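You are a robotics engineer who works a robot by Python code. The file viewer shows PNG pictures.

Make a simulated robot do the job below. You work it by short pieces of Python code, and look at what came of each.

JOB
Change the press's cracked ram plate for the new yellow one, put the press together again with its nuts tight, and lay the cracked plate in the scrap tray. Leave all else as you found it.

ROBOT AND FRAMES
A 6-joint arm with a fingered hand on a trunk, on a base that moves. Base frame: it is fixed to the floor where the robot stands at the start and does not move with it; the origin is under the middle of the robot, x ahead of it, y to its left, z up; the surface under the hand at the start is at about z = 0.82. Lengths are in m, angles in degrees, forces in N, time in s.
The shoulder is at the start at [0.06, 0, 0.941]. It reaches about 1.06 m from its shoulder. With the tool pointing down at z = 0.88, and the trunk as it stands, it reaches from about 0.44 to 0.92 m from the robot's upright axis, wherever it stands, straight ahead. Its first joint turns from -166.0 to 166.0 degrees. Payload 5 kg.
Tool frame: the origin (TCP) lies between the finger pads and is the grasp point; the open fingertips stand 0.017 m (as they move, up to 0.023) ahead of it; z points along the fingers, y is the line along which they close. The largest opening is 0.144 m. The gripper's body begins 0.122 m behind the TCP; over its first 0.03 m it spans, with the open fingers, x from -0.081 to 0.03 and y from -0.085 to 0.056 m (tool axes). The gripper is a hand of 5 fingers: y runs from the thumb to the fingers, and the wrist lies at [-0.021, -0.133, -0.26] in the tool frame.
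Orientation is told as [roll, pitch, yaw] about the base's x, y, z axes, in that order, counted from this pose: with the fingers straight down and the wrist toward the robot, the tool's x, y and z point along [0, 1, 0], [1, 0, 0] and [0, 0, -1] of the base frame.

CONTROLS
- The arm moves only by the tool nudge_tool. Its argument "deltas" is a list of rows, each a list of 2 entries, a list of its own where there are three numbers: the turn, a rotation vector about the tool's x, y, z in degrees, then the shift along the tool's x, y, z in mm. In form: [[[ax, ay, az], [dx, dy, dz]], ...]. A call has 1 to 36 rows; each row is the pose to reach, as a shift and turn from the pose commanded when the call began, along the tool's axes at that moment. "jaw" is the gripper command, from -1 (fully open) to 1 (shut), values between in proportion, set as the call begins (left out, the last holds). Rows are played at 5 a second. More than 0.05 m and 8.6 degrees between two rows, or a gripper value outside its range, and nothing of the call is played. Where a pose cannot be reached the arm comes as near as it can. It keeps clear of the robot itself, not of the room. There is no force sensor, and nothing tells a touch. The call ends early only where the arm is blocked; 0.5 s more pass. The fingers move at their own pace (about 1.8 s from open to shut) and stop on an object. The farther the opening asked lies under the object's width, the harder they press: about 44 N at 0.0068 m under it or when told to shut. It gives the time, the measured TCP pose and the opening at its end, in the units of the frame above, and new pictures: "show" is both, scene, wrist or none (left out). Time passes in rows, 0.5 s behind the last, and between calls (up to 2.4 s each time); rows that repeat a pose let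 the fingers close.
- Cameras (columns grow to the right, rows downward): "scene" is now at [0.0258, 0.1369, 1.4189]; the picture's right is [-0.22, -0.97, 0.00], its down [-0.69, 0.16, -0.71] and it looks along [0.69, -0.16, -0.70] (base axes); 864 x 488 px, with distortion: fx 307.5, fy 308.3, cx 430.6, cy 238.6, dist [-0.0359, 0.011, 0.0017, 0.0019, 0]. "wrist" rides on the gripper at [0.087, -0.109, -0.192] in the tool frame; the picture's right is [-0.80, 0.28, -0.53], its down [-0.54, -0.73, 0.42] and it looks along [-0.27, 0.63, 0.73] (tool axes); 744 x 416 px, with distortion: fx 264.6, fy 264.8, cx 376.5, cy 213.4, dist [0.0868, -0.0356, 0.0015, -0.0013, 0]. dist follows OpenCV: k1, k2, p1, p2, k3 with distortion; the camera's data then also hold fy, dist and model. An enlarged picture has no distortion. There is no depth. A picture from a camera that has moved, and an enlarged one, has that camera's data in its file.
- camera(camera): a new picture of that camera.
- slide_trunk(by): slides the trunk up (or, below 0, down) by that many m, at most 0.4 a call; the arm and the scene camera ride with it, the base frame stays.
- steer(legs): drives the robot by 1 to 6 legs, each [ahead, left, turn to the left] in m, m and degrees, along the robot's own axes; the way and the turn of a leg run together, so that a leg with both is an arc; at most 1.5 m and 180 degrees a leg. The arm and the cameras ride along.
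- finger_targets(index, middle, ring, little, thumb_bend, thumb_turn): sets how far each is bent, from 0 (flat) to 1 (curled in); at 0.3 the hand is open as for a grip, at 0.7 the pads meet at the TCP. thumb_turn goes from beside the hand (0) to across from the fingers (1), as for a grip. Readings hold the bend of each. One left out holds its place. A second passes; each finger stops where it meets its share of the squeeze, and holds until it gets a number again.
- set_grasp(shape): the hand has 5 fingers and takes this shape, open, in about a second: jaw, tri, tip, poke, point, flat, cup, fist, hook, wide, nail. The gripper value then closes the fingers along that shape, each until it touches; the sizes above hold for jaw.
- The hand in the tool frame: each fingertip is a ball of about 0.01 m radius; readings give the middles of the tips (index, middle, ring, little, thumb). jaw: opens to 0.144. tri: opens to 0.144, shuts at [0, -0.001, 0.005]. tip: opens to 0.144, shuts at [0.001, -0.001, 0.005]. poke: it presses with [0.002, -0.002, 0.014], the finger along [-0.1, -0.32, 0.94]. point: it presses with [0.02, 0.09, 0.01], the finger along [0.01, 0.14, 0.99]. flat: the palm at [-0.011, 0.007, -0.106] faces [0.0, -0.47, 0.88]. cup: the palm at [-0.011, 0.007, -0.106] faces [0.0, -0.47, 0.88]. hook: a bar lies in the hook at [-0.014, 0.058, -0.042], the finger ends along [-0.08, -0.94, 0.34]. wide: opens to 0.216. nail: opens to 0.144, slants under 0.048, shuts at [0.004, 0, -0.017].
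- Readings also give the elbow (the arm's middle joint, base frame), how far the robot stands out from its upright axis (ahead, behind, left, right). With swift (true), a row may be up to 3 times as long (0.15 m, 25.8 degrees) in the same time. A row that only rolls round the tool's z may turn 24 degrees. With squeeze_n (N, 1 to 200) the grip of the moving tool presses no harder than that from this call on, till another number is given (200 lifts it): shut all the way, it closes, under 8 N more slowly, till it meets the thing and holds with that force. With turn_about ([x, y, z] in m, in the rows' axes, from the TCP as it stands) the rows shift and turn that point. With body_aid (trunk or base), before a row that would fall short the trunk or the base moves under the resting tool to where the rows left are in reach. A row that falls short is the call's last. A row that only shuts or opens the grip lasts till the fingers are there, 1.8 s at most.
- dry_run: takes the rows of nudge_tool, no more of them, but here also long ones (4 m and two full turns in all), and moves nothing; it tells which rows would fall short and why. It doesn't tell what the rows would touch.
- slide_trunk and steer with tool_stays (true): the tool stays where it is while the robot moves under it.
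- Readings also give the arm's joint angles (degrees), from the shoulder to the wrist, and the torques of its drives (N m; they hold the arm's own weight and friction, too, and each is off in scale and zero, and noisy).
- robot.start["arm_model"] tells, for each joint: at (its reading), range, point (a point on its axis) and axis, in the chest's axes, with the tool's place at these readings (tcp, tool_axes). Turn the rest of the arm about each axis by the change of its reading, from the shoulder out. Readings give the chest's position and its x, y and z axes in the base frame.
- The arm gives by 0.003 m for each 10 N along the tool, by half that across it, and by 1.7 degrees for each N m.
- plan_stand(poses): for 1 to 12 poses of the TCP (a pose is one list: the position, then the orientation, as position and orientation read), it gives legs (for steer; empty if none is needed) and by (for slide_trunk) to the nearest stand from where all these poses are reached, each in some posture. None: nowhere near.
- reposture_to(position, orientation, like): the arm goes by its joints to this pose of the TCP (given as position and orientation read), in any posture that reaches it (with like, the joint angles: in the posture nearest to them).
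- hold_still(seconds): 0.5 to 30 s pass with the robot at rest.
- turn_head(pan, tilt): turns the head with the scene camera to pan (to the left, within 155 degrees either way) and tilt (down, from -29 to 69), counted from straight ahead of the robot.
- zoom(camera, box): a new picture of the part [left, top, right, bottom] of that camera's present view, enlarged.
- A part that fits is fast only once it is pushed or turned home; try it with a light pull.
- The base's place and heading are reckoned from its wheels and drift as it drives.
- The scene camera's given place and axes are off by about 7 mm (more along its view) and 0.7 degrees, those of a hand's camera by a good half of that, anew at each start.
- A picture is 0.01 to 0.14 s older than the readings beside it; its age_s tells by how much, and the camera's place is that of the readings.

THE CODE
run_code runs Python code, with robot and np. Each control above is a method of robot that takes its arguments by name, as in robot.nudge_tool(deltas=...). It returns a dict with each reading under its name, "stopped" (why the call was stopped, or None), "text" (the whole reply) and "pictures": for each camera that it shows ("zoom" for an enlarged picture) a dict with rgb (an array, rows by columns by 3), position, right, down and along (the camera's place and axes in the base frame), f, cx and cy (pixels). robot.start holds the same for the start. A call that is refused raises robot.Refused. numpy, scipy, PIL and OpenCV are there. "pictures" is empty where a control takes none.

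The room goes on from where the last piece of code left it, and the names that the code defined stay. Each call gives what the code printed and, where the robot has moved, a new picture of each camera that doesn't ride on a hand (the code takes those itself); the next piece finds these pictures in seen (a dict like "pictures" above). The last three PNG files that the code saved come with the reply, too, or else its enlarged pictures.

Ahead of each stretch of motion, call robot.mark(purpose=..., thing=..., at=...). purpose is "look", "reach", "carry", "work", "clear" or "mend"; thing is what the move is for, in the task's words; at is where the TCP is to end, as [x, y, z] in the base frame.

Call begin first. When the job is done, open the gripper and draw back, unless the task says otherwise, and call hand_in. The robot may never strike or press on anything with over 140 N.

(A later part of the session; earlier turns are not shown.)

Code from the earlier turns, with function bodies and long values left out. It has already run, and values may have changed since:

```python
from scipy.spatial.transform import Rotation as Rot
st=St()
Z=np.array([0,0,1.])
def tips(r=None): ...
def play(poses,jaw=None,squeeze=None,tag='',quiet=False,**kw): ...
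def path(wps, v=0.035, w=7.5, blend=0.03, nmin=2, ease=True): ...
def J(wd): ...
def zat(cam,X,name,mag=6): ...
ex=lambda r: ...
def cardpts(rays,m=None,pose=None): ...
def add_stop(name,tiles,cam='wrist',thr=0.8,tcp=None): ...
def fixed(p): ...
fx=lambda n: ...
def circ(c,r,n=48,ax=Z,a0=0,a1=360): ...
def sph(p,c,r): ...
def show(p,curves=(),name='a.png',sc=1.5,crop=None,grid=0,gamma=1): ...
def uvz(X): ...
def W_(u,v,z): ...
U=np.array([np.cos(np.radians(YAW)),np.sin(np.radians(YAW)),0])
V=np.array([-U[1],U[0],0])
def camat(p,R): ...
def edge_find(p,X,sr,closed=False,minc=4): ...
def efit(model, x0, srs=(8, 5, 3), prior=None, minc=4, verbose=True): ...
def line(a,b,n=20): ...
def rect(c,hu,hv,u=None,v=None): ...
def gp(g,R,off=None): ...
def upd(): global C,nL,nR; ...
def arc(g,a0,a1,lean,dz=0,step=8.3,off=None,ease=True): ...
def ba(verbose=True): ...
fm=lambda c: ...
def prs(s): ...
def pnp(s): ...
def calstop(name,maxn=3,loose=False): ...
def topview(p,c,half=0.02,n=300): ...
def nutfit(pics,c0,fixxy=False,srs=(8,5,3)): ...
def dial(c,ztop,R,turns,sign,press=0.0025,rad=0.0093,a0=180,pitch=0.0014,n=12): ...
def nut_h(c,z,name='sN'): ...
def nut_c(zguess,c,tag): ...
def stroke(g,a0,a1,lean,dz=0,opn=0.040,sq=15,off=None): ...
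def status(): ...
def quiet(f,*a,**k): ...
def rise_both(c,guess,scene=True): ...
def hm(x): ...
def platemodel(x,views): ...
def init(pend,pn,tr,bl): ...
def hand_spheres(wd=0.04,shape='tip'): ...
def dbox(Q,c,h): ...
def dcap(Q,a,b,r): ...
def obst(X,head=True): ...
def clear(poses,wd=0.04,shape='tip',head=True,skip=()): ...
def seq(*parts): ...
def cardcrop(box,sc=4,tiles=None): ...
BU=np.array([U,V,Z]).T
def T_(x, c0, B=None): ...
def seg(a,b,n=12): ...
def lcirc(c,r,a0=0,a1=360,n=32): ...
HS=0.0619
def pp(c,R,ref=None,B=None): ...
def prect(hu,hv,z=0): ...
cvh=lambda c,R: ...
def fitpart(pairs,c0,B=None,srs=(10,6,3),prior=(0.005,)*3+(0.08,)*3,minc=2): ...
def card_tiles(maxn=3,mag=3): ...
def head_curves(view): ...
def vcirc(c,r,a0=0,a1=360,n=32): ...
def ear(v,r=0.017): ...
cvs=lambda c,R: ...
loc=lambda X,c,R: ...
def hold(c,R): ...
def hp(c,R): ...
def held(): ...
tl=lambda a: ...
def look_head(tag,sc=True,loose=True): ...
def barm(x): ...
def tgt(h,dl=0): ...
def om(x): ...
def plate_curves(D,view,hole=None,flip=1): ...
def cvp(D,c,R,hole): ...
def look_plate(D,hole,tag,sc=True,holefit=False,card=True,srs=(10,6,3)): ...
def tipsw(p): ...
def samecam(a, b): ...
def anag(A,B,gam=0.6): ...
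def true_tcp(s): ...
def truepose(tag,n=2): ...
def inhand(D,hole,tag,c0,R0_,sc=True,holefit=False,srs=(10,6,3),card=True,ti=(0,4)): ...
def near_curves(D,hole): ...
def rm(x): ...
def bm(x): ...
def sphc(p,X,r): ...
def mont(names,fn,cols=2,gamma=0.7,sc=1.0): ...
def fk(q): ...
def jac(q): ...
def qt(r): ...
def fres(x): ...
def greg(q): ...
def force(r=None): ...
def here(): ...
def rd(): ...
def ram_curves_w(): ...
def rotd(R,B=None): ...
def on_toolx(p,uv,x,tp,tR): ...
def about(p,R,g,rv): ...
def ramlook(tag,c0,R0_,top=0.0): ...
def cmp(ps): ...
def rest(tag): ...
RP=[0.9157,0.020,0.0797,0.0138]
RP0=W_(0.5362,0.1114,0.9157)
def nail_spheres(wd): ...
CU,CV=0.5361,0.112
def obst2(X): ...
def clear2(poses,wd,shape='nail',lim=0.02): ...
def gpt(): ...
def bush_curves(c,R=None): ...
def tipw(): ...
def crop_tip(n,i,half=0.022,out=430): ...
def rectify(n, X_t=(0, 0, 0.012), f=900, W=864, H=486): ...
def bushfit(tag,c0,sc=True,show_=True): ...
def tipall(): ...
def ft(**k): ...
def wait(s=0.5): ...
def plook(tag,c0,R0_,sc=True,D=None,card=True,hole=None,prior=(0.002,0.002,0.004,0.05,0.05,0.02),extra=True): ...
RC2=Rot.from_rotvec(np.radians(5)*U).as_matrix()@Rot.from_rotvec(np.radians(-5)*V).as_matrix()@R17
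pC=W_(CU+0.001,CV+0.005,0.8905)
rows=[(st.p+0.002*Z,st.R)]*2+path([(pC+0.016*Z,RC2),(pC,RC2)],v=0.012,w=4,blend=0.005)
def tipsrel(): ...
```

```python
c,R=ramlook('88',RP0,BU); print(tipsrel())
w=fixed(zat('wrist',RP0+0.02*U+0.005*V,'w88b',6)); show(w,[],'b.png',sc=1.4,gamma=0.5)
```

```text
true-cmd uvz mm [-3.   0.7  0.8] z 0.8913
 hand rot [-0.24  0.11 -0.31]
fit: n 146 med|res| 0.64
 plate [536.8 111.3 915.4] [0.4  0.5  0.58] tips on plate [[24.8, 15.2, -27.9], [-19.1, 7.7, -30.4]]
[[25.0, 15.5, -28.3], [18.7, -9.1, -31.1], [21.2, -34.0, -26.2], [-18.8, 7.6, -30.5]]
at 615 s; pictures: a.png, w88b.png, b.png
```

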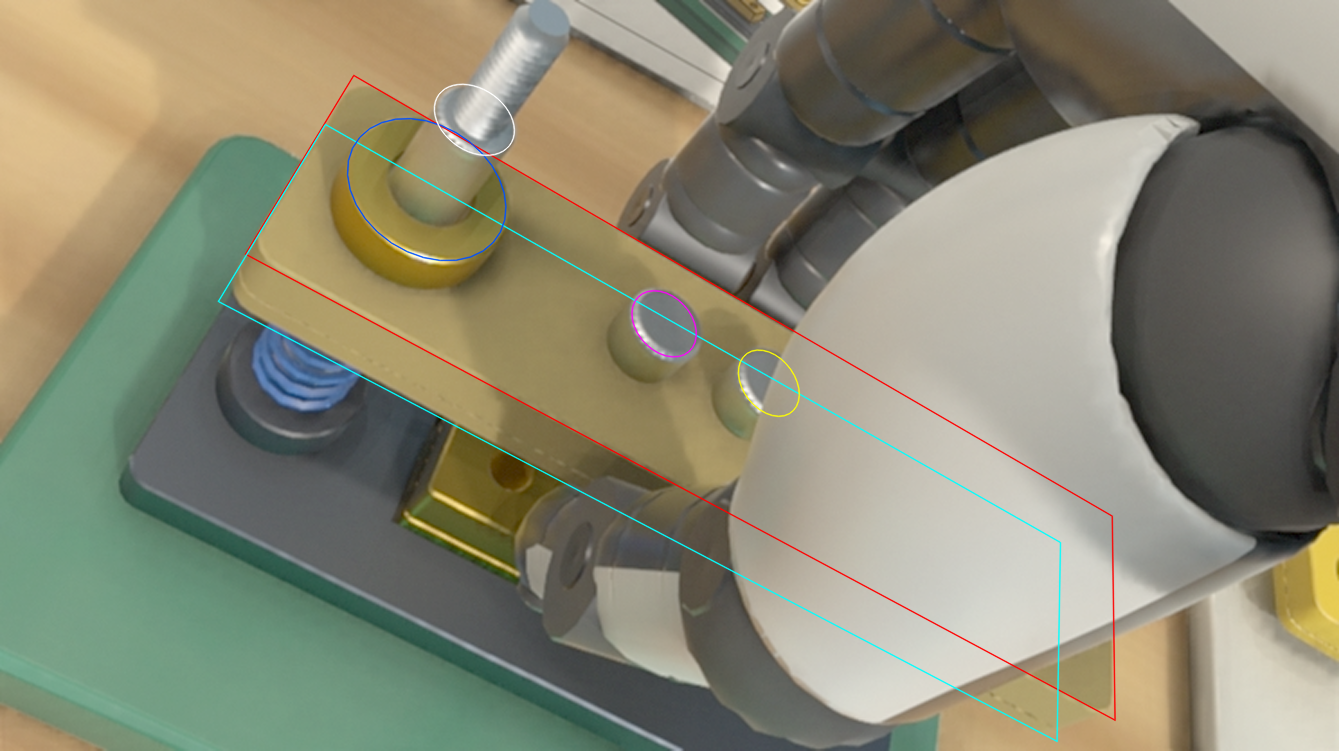

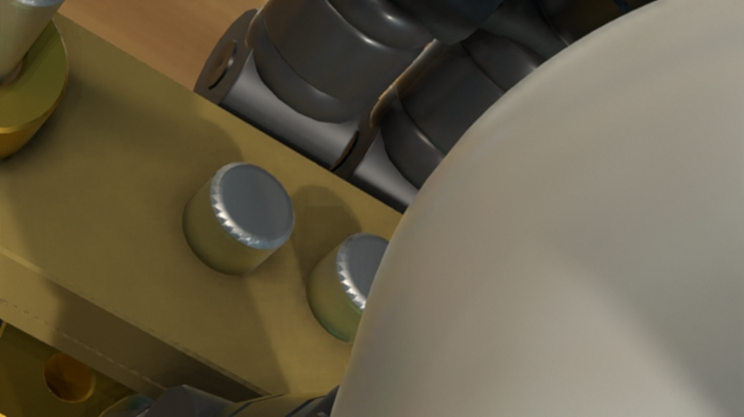

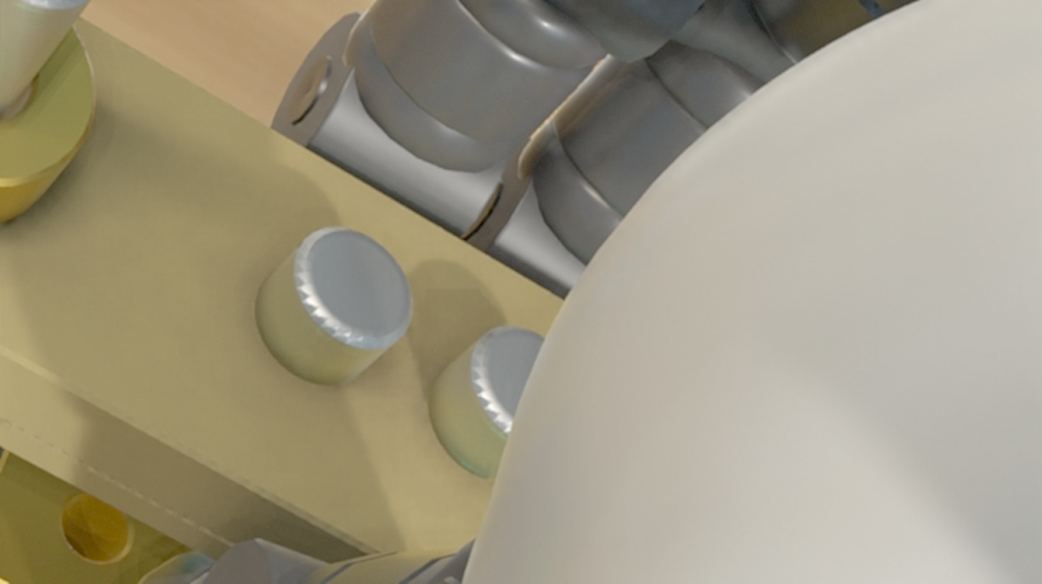

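```python
ft(index=0.635,middle=0.648,ring=0.63,thumb_bend=0.667); print(tipsrel())
robot.mark(purpose='carry',thing='cracked ram plate',at=[float(x) for x in st.p+0.1*Z])
play([(st.p+0.0015*Z+0.0004*U,st.R),(st.p+0.003*Z+0.0008*U,st.R)],squeeze=40,quiet=True); rd(); print(st.r['bend'])
c,R=ramlook('89',RP0+0.002*Z,BU); print(tipsrel())
```

```text
616.7 [0.62, 0.63, 0.63, 0.55, 0.66, 1.0] [[7.7, 24.3, 5.8], [-15.8, 20.3, 7.2], [0.1, -18.0, 3.9]] F uvz [-3.6  1.4 -1.4] M [0.03 0.12 0.15]
[[22.7, 14.1, -27.4], [18.7, -9.1, -31.1], [22.3, -32.8, -25.2], [-19.7, 6.9, -29.8]]
t 618 err [-4.   1.8 -0.2] w 0.0285 tips [[7.4, 23.0, 6.9], [-0.6, -20.0, 4.7]] F uvz [-1.   2.5 -3.4] M [ 0.07 -0.13  0.12]
[0.63, 0.64, 0.62, 0.55, 0.66, 1.0]
true-cmd uvz mm [-2.8  1.9  0.2] z 0.8937
 hand rot [-0.32  0.13 -0.47]
fit: n 138 med|res| 0.55
 plate [536.6 110.8 916.7] [-0.38 -1.96  0.28] tips on plate [[21.2, 15.8, -27.9], [-22.0, 8.5, -28.6]]
[[22.4, 15.1, -26.3], [20.7, -8.5, -27.2], [22.6, -31.7, -24.4], [-20.7, 7.6, -28.4]]
at 618 s; pictures: scene, w89a.png, a.png
```

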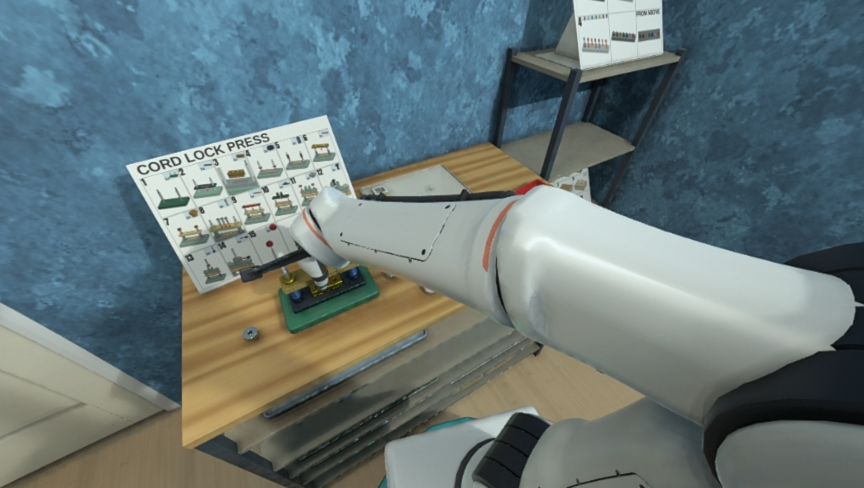

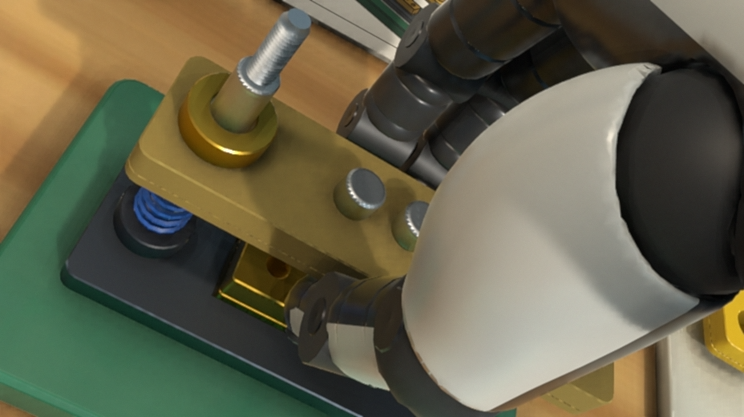

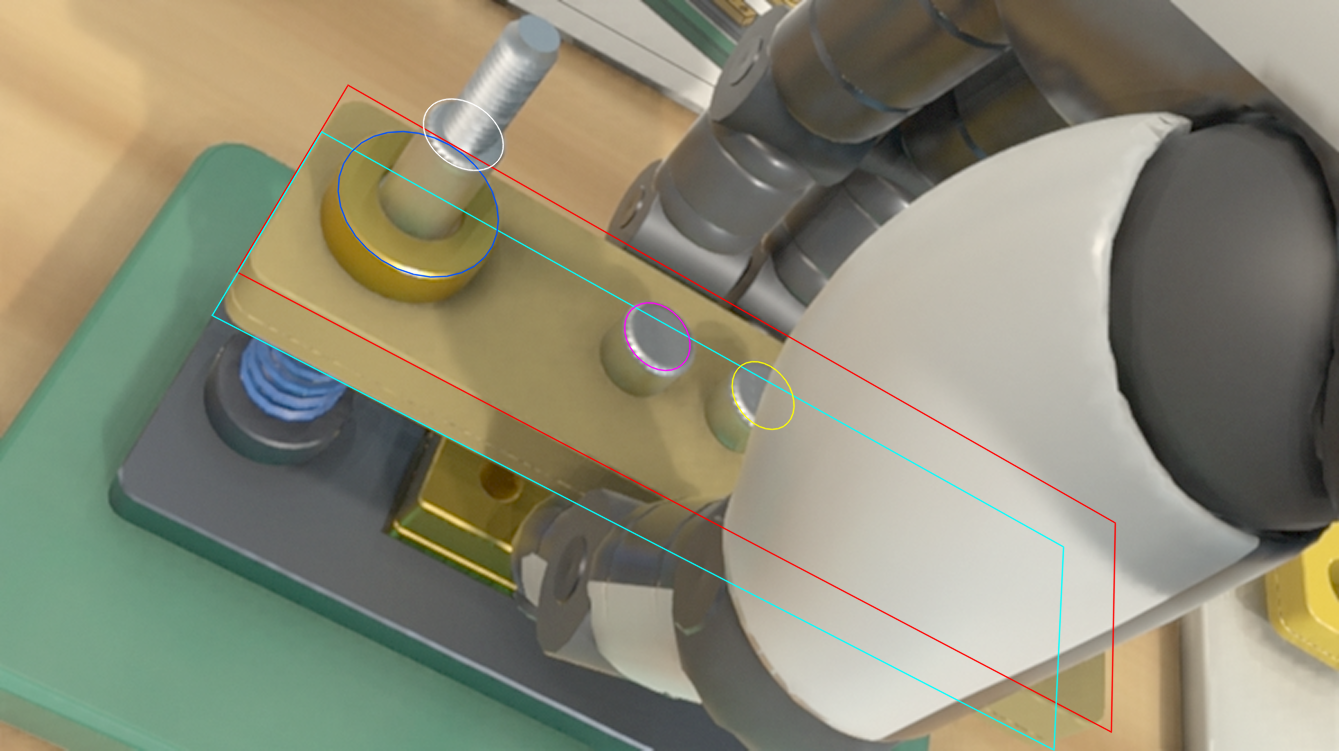

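```python
for k in range(2):
    play([(st.p+0.0015*Z,st.R),(st.p+0.003*Z,st.R)],quiet=True); rd(); print(st.r['bend'])
    f=force(); 
c,R=ramlook('90',RP0+0.005*Z,BU); print(tipsrel())
```

```text
t 619 err [-2.5 -0.4 -1.3] w 0.0256 tips [[7.7, 21.9, 5.7], [-0.2, -17.7, 3.5]] F uvz [-0.9  2.5 -6.3] M [-0.03  0.23 -0.02]
[0.63, 0.64, 0.63, 0.55, 0.64, 1.0]
t 620 err [-2.9  0.8 -0.5] w 0.0248 tips [[9.6, 23.0, 4.7], [0.3, -16.0, 2.2]] F uvz [-1.7  0.4 -7.5] M [ 0.09 -0.07 -0.06]
[0.64, 0.64, 0.63, 0.55, 0.64, 1.0]
true-cmd uvz mm [-2.9  0.7 -0.3] z 0.8992
 hand rot [-0.25  0.07 -0.42]
fit: n 147 med|res| 0.44
 plate [537.5 110.9 921.3] [0.64 1.12 0.02] tips on plate [[21.3, 16.2, -23.8], [-17.8, 7.2, -26.0]]
[[22.2, 15.9, -18.4], [20.7, -9.7, -21.7], [22.3, -31.7, -17.6], [-17.0, 7.0, -20.0]]
at 620 s; pictures: scene, w90a.png, a.png
```

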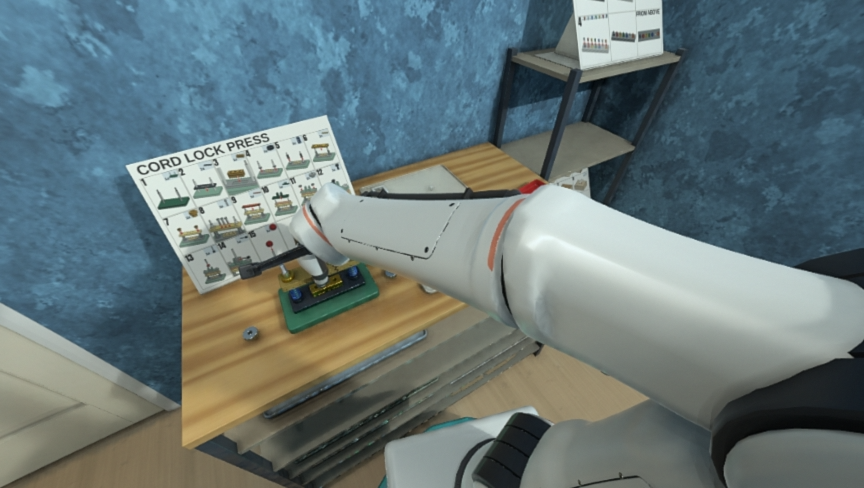

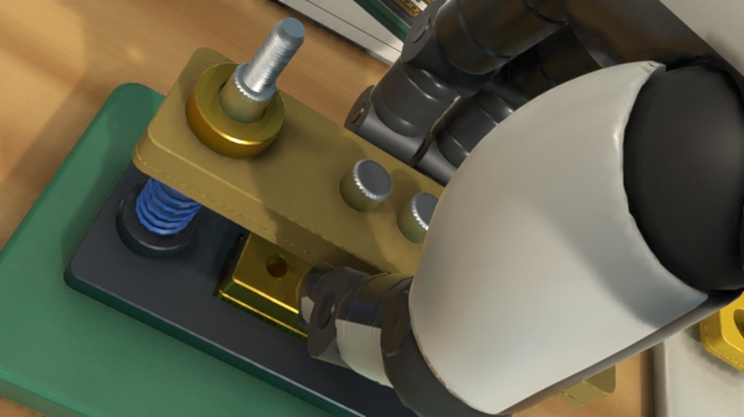

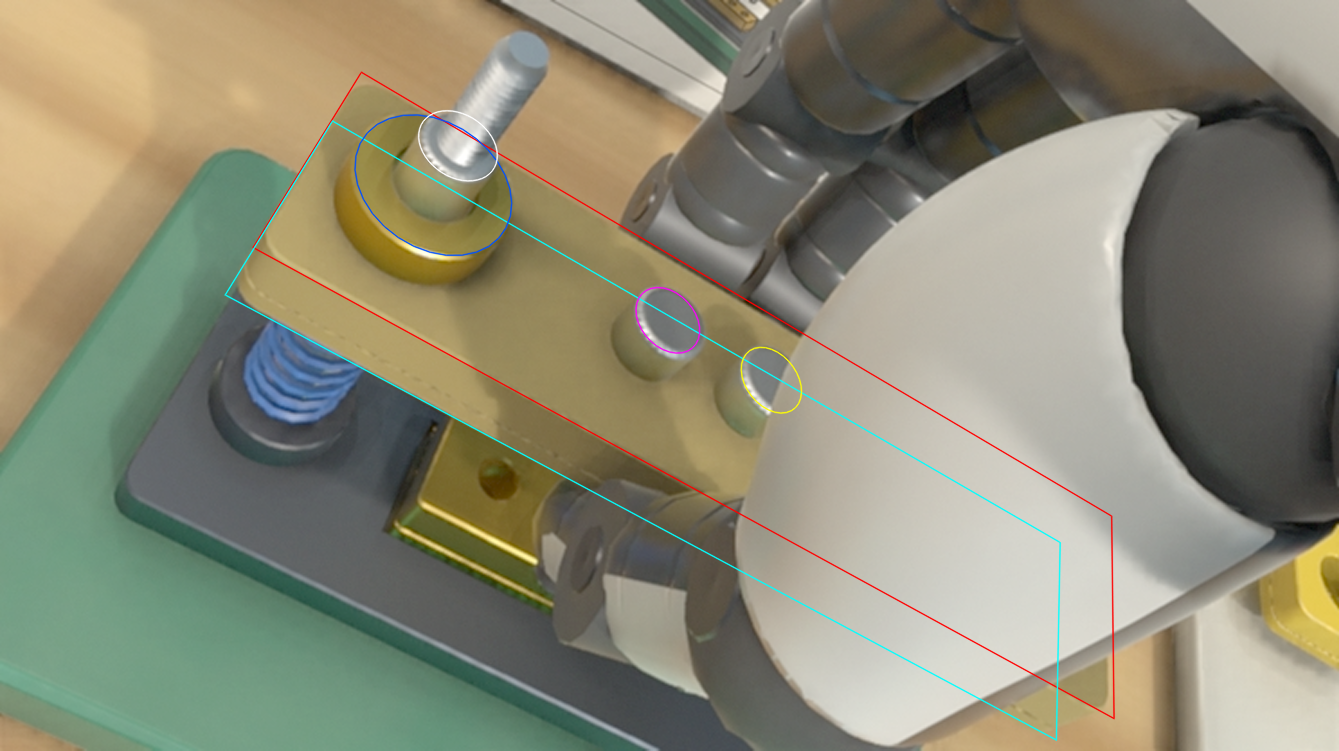

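```python
play([(st.p+0.0025*k*Z,st.R) for k in range(1,7)],quiet=True); rd(); print(st.r['bend'])
c,R=ramlook('91',RP0+0.020*Z,BU)
```

```text
t 621 err [-2.3 -0.9 -2. ] w 0.0296 tips [[8.8, 23.2, 4.9], [-1.2, -20.5, 1.4]] F uvz [-0.9 -0.4 -5.4] M [0.06 0.25 0.09]
[0.63, 0.65, 0.64, 0.55, 0.62, 1.0]
true-cmd uvz mm [-3.1 -0.2 -1.6] z 0.9129
 hand rot [-0.19  0.19 -0.33]
fit: n 95 med|res| 0.63
 plate [543.  111.4 931.1] [ 0.67 -2.25  1.3 ] tips on plate [[14.9, 13.7, -21.1], [-29.2, 5.0, -20.3]]
at 621 s; pictures: scene, w91a.png, a.png
```

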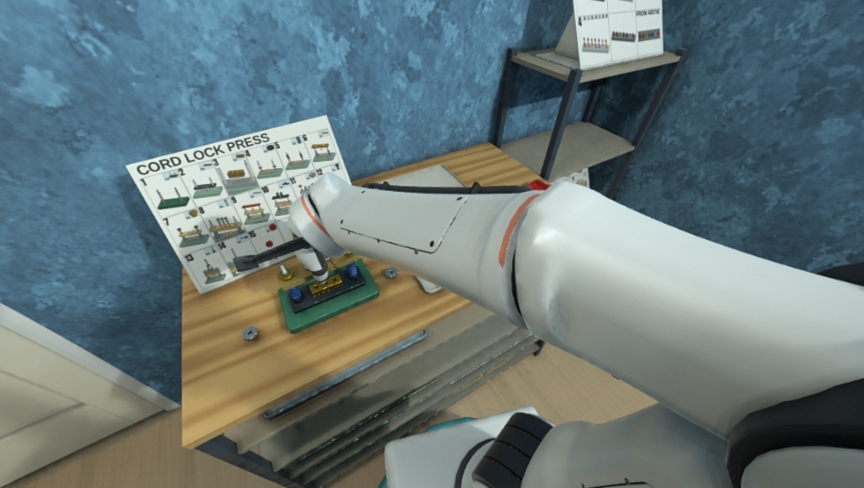

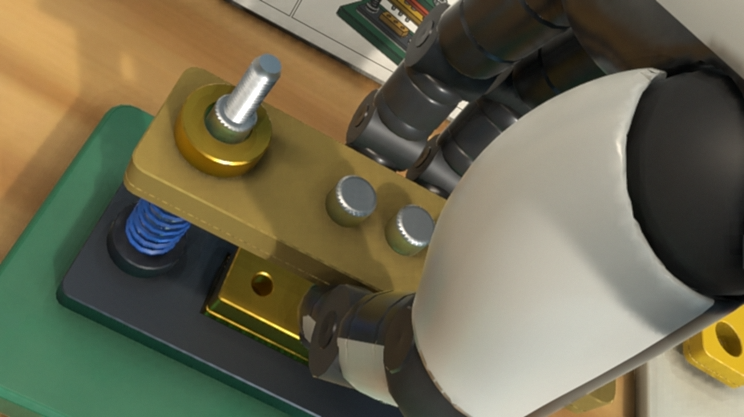

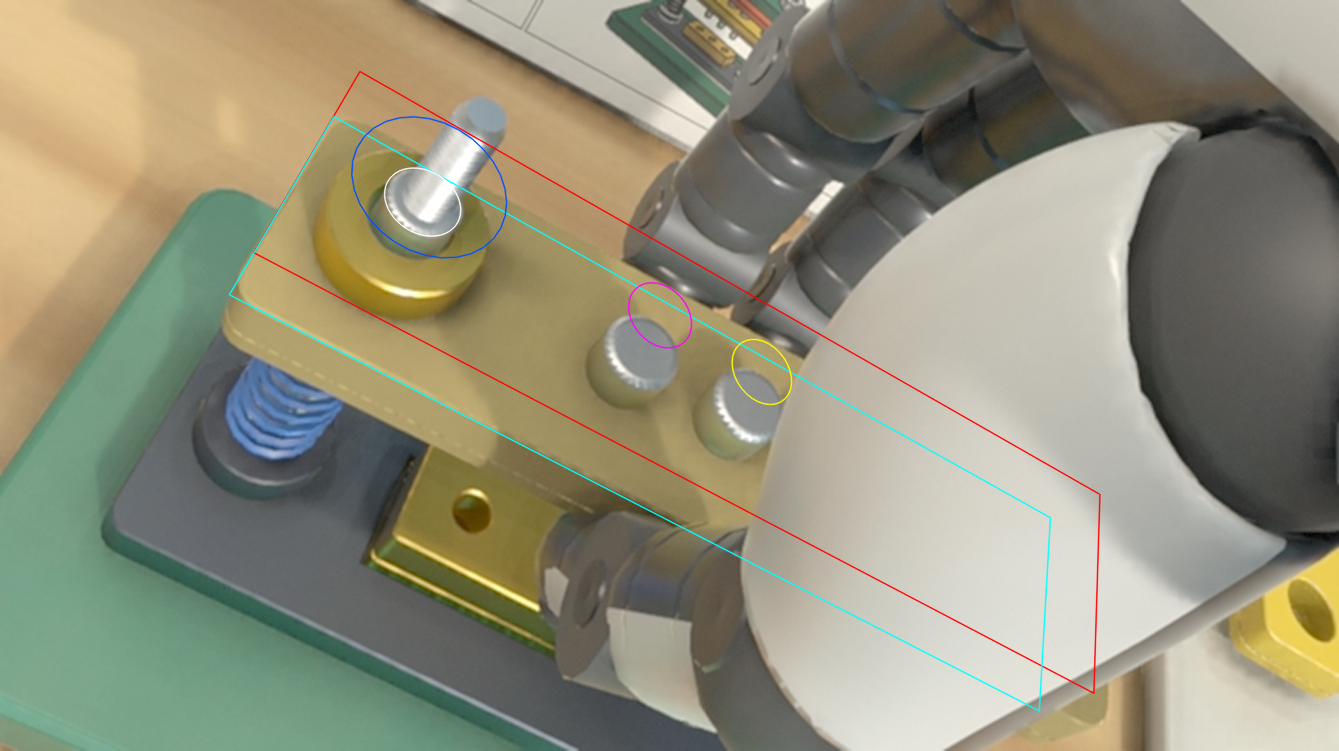

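```python
def ramfit(tag,zs):
    w=fx('w'+tag+'a'); out=[]
    for z in zs:
        c,R=quiet(fitpart,[(w,ram_curves_w()+[lcirc([0,0.0199,0.008],0.0058),lcirc([0,0,0.008],0.0058),lcirc([0,HS,0.0084],0.0125)])],RP0+z*Z,BU,prior=(0.0007,0.0007,0.004,0.05,0.05,0.01))
        print(z,(uvz(c)*1000).round(1),rotd(R)); out.append((c,R))
    return out
o=ramfit('91',[0.009,0.012,0.015])
c,R=ramlook('91',RP0+0.012*Z,BU)
print(st.r['text'])
s=fixed(zat('scene',RP0,'s91a',7)); show(s,cvp(RP,c,R,0.013),'b.png',sc=1.4,gamma=0.6)
```

```text
0.009 [536.5 111.3 929.7] [-0.11 -3.88  1.21]
0.012 [536.5 111.3 929.8] [-0.09 -3.91  1.26]
0.015 [536.5 111.3 929.8] [-0.06 -3.84  1.28]
true-cmd uvz mm [-3.1 -0.2 -1.6] z 0.9129
 hand rot [-0.19  0.19 -0.33]
fit: n 155 med|res| 0.52
 plate [536.6 111.3 929.8] [ 0.33 -3.81  1.54] tips on plate [[20.9, 13.7, -20.5], [-23.2, 5.2, -18.6]]
clock: 621.3
position: [0.4779, 0.2683, 0.9125]
orientation: [4.8, -4.8, 16.2]
width: 0.0296
shape: fingers
bend: [0.63, 0.65, 0.64, 0.55, 0.62, 1.0]
fingertips: [[0.0088, 0.0232, 0.0049], [-0.0178, 0.0191, 0.0051], [-0.0374, 0.0215, 0.0001], [-0.0604, 0.0403, -0.017], [-0.0012, -0.0205, 0.0014]]
joint angles: [-33.2, -15.1, 0.0, 129.5, -25.2, 29.1, 24.4]
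joint torques: [-0.11, -22.33, 0.32, -28.98, -0.67, -2.29, 0.15]
elbow: [0.0163, -0.0333, 1.2929]
joints allow a turn about the tool's z of: [210.0, 0.0]
trunk travel left (down, up): [-0.35, 0.24]
robot x, y, heading: [0.0004, -0.0002, 0.0]
stands out: [0.557, 0.319, 0.319, 0.319]
chest position: [0.0, 0.0001, 0.9418]
chest axes: [[1.0, 0.0, -0.0004], [0.0, 1.0, -0.0009], [0.0004, 0.0009, 1.0]]
head pan, tilt: [-12.9, 44.6]
at 621 s; pictures: a.png, s91a.png, b.png
```

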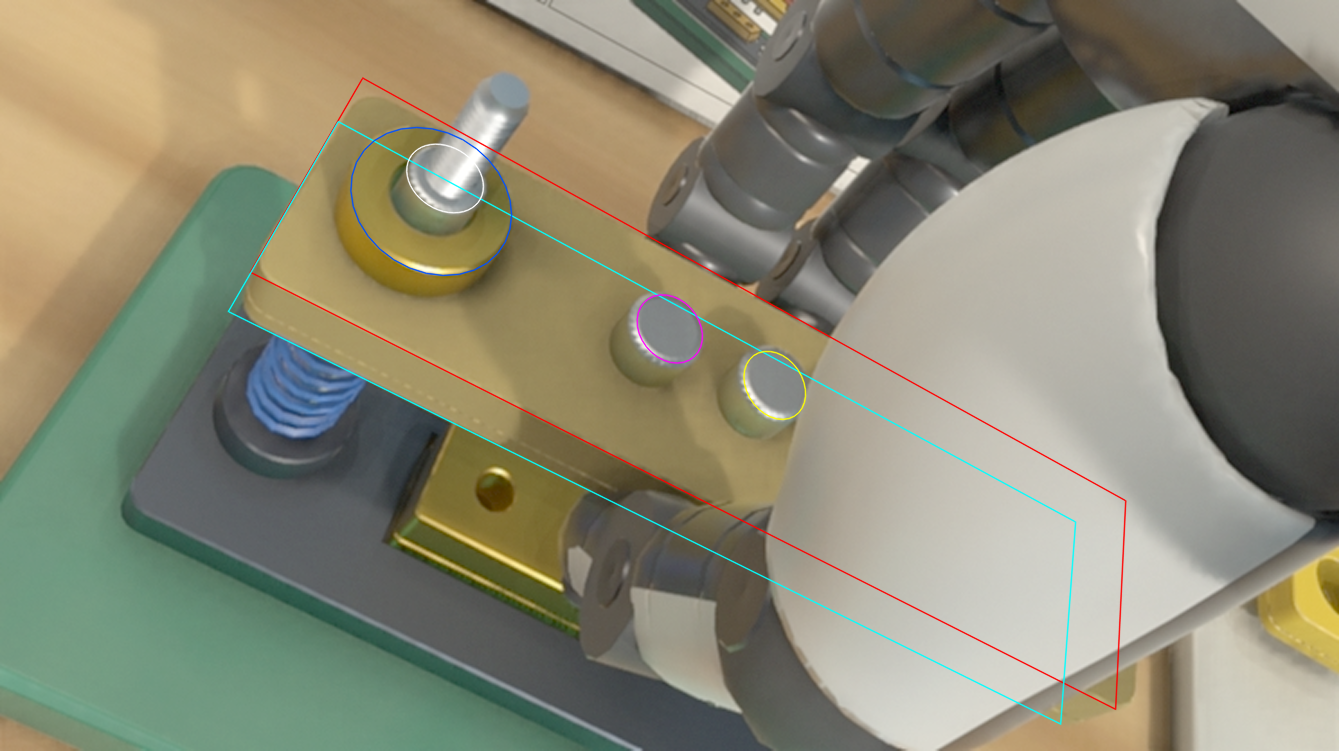

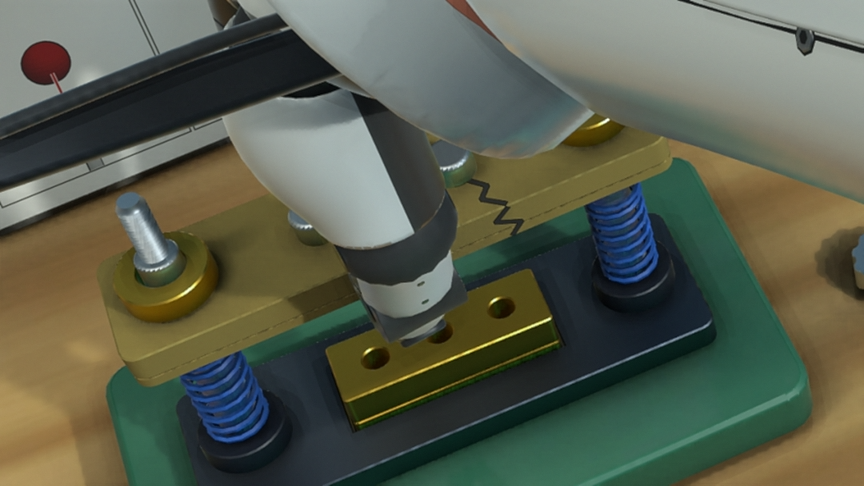

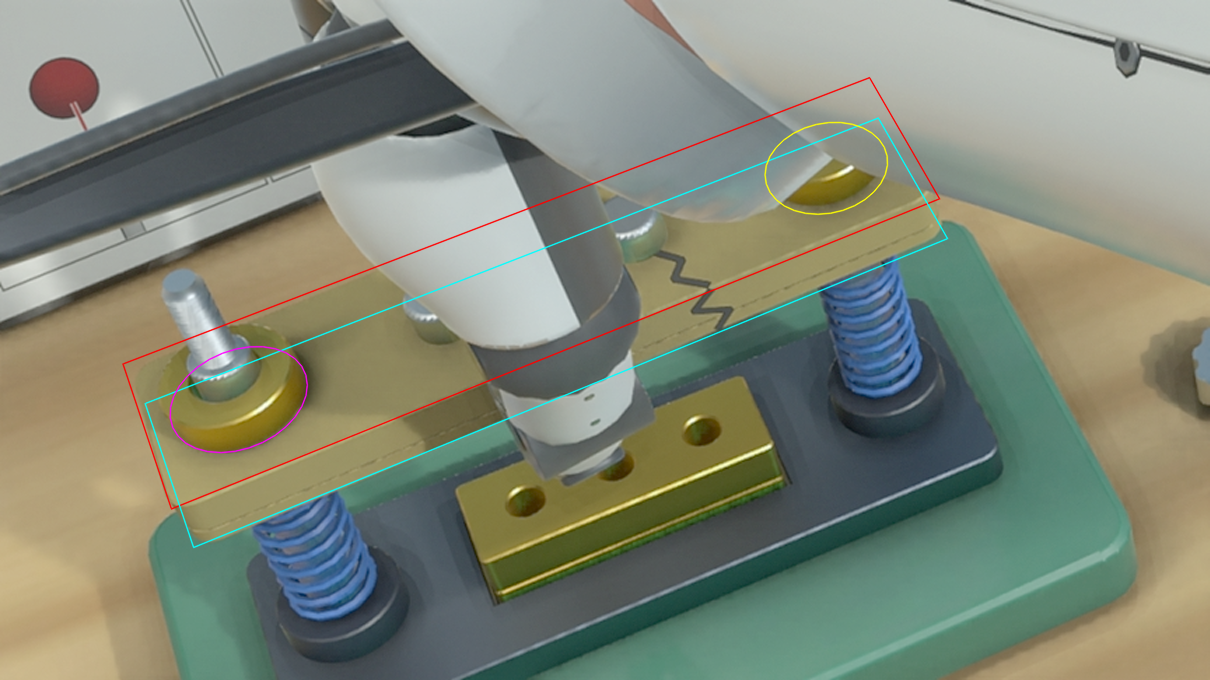

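```python
ft(index=0.645,middle=0.655,ring=0.64,thumb_bend=0.672)
c,R=ramlook('92',RP0+0.018*Z,BU); o=ramfit('92',[0.015,0.019,0.023])
```

```text
622.2 [0.64, 0.67, 0.65, 0.55, 0.68, 1.0] [[8.8, 20.6, 5.9], [-16.7, 16.7, 4.0], [-2.2, -22.4, 6.8]] F uvz [ 7.4 -0.5 -6.5] M [-0.11  0.18 -0.14]
true-cmd uvz mm [-1.3 -0.4 -2. ] z 0.9125
 hand rot [-0.13  0.35 -0.4 ]
fit: n 130 med|res| 0.65
 plate [536.5 111.3 927.9] [ 0.7  -2.66  0.14] tips on plate [[20.3, 14.0, -19.9], [-22.7, 3.8, -23.1]]
0.015 [536.9 111.4 927.5] [ 0.4  -5.84  1.55]
0.019 [539.8 111.5 935.4] [0.22 3.33 2.63]
0.023 [537.6 111.3 936.6] [ 0.62 11.28  1.78]
at 622 s; pictures: scene, w92a.png, a.png
```

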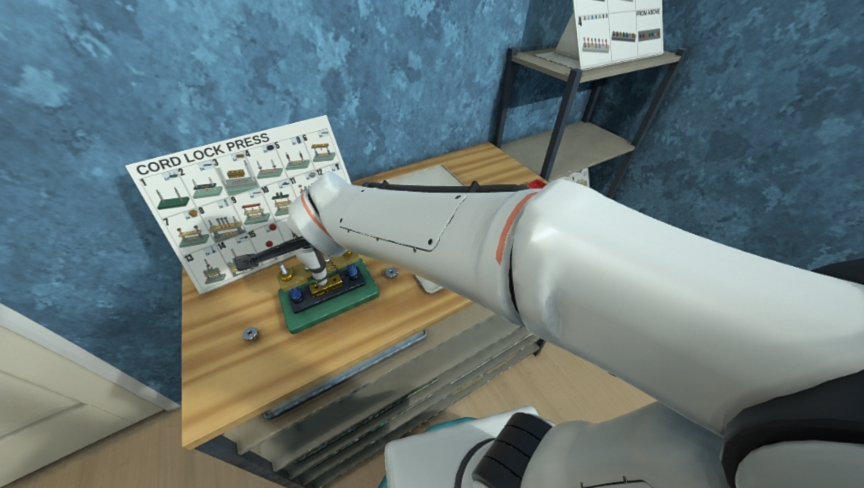

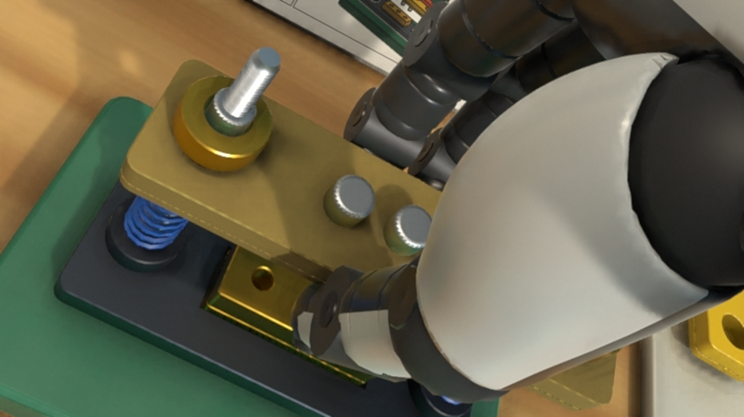

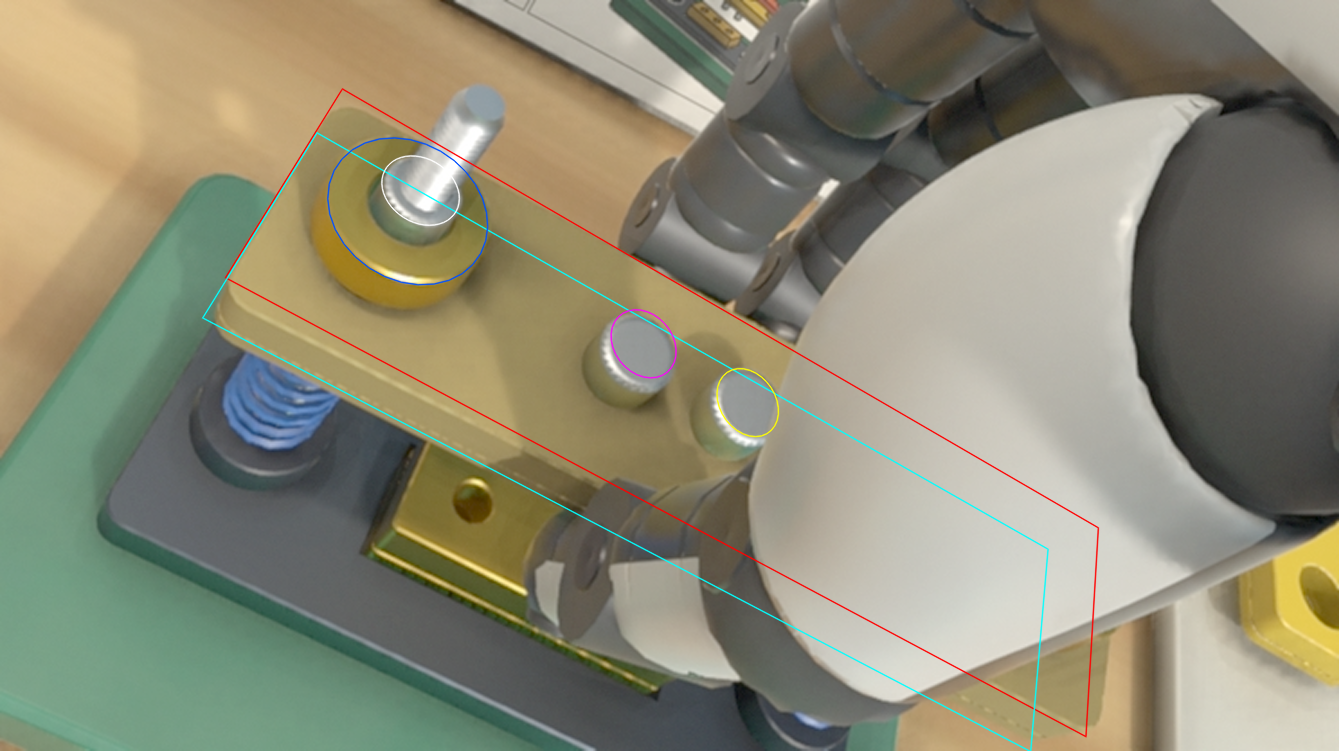

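```python
def ram2(tag,c0,R0_,sc=True,prior=(0.0007,0.0007,0.003,0.04,0.06,0.01),card=True,srs=(7,4,3)):
    if card: truepose(tag)
    w=fixed(zat('wrist',c0+0.02*R0_[:,1],'w'+tag+'a',2.8))
    prs=[(w,ram_curves_w()+[lcirc([0,0.0199,0.008],0.0058),lcirc([0,0,0.008],0.0058),lcirc([0,HS,0.0084],0.0125)])]
    if sc:
        s=fixed(zat('scene',c0,'s'+tag+'a',6)); hu,hv,th=RP[1:4]
        prs.append((s,[seg([-hu,0.02,0],[-hu,hv-0.008,0]),seg([-hu,0.02,-th],[-hu,hv-0.008,-th]),seg([-hu,-0.025,0],[-hu,-hv+0.008,0]),seg([-hu,-0.025,-th],[-hu,-hv+0.008,-th]),seg([hu,0.032,0],[hu,0.046,0]),seg([-0.014,hv,0],[0.014,hv,0]),lcirc([0,HS,0.0084],0.0125)]))
    c,R=fitpart(prs,c0,R0_,prior=prior,srs=srs)
    Tt=st.tp+tips()@st.tR.T
    print(' plate',(uvz(c)*1000).round(1),rotd(R),'tips on plate',(((Tt[[0,1,2,4]]-c)@R)*1000).round(1).tolist())
    cv=cvp(RP,c,R,0.013)[:2]+[c+lcirc([0,k,0.008],0.0058)@R.T for k in (0.0199,0)]+[c+lcirc([0,HS,0.0084],0.0125)@R.T]
    show(w,cv,'a.png',sc=1.6,gamma=0.6)
    if sc: show(s,cv,'b.png',sc=1.4,gamma=0.6)
    st.oc=st.tR.T@(c-st.tp); st.oR=st.tR.T@R
    return c,R
RV=lambda d:Rot.from_rotvec(np.radians(d)*V).as_matrix()
c,R=ram2('93',RP0+0.012*Z,RV(-5)@BU)
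```

```text
true-cmd uvz mm [-1.3 -0.4 -2. ] z 0.9125
fit: n 238 med|res| 0.56
 plate [536.3 111.5 928.1] [-1.3  -7.53  0.86] tips on plate [[19.0, 14.3, -21.4], [14.3, -11.2, -22.0], [16.8, -31.9, -19.3], [-24.4, 4.7, -21.2]]
at 622 s; pictures: s93a.png, a.png, b.png
```

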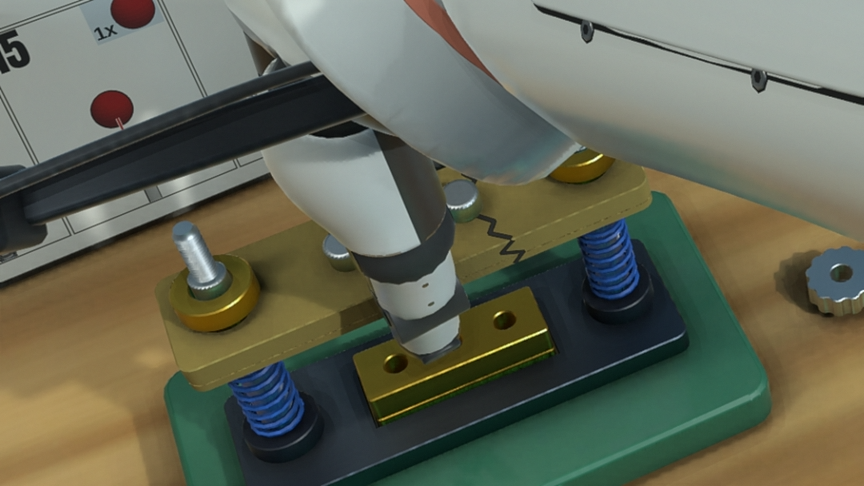

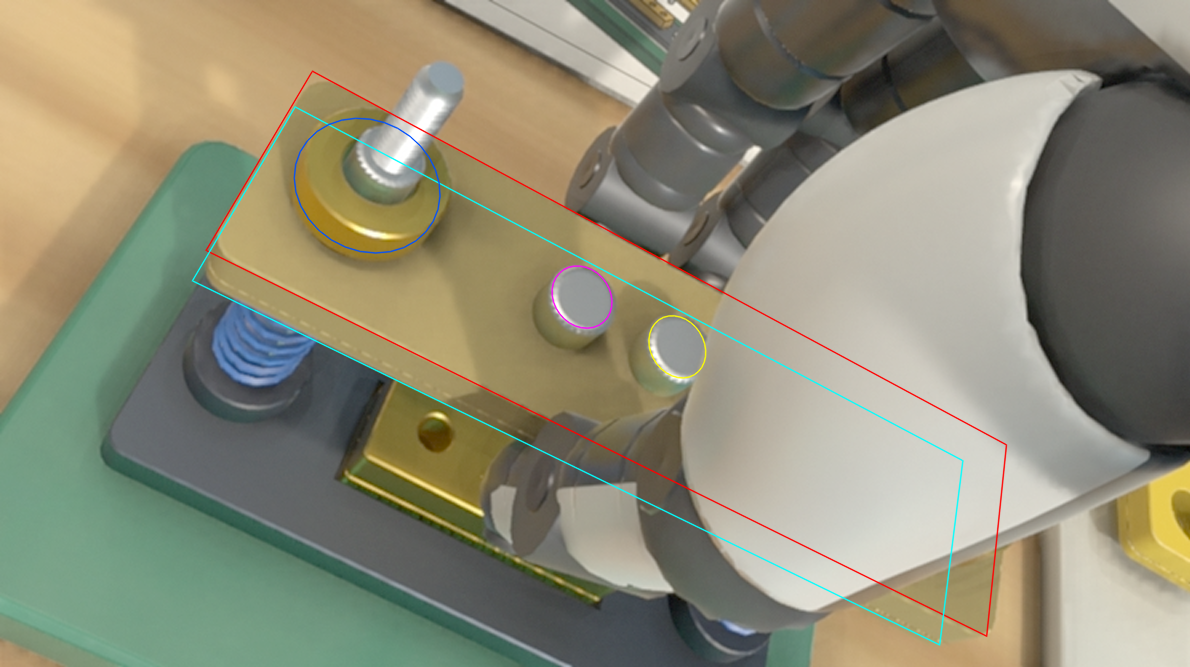

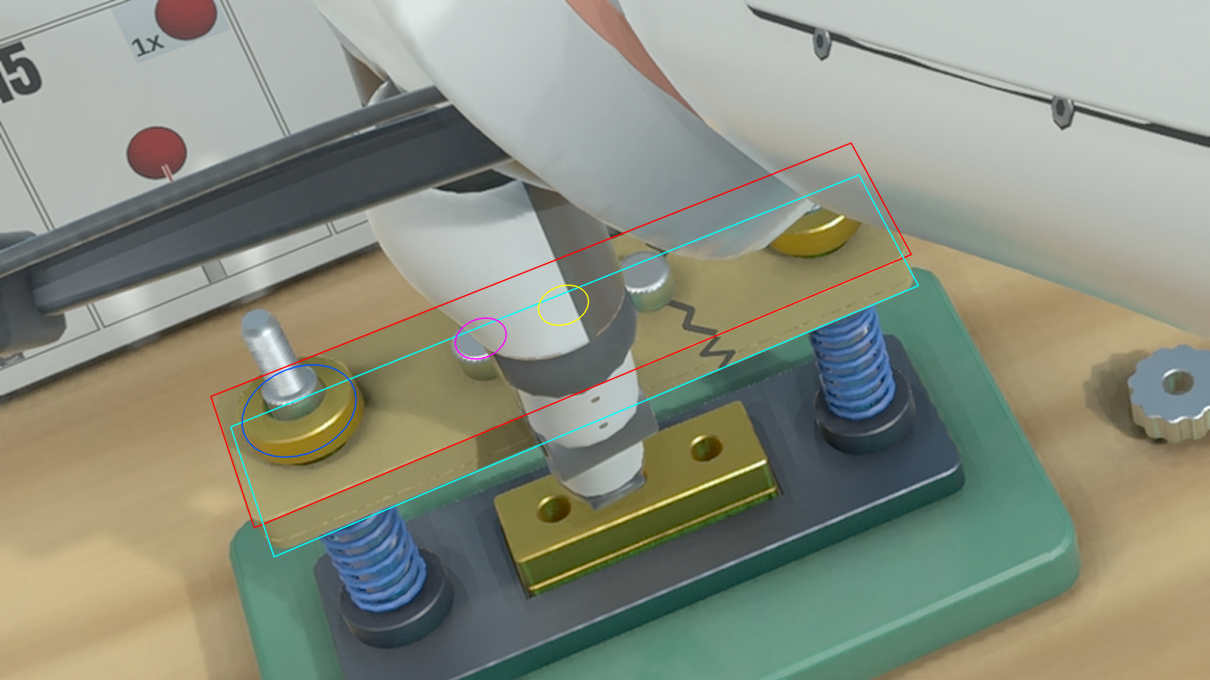

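```python
g=W_(CU,CV,0.922)-(st.tp-st.p)
p1,R1=about(st.p,st.R,g,6.0*V)
rows=path([(p1+0.0012*U+0.004*Z,R1)],v=0.002,w=1.6,ease=False)
play(rows,quiet=True); rd(); print(st.r['bend'])
c,R=ram2('94',RP0+0.016*Z,RV(-1.5)@BU)
```

```text
t 624 err [-1.7 -2.3 -2.1] w 0.0292 tips [[9.7, 20.2, 5.9], [-0.3, -22.9, 6.9]] F uvz [-0.6  0.3 -7.6] M [-0.02  0.   -0.18]
[0.64, 0.65, 0.64, 0.55, 0.68, 1.0]
true-cmd uvz mm [-2.4 -0.2 -1.9] z 0.9166
fit: n 236 med|res| 0.57
 plate [535.7 111.2 930.6] [-0.34 -8.57  0.26] tips on plate [[17.2, 15.6, -22.2], [15.4, -10.2, -23.6], [19.4, -31.4, -19.7], [-25.7, 6.3, -16.8]]
at 623 s; pictures: scene, s94a.png, a.png, b.png
```

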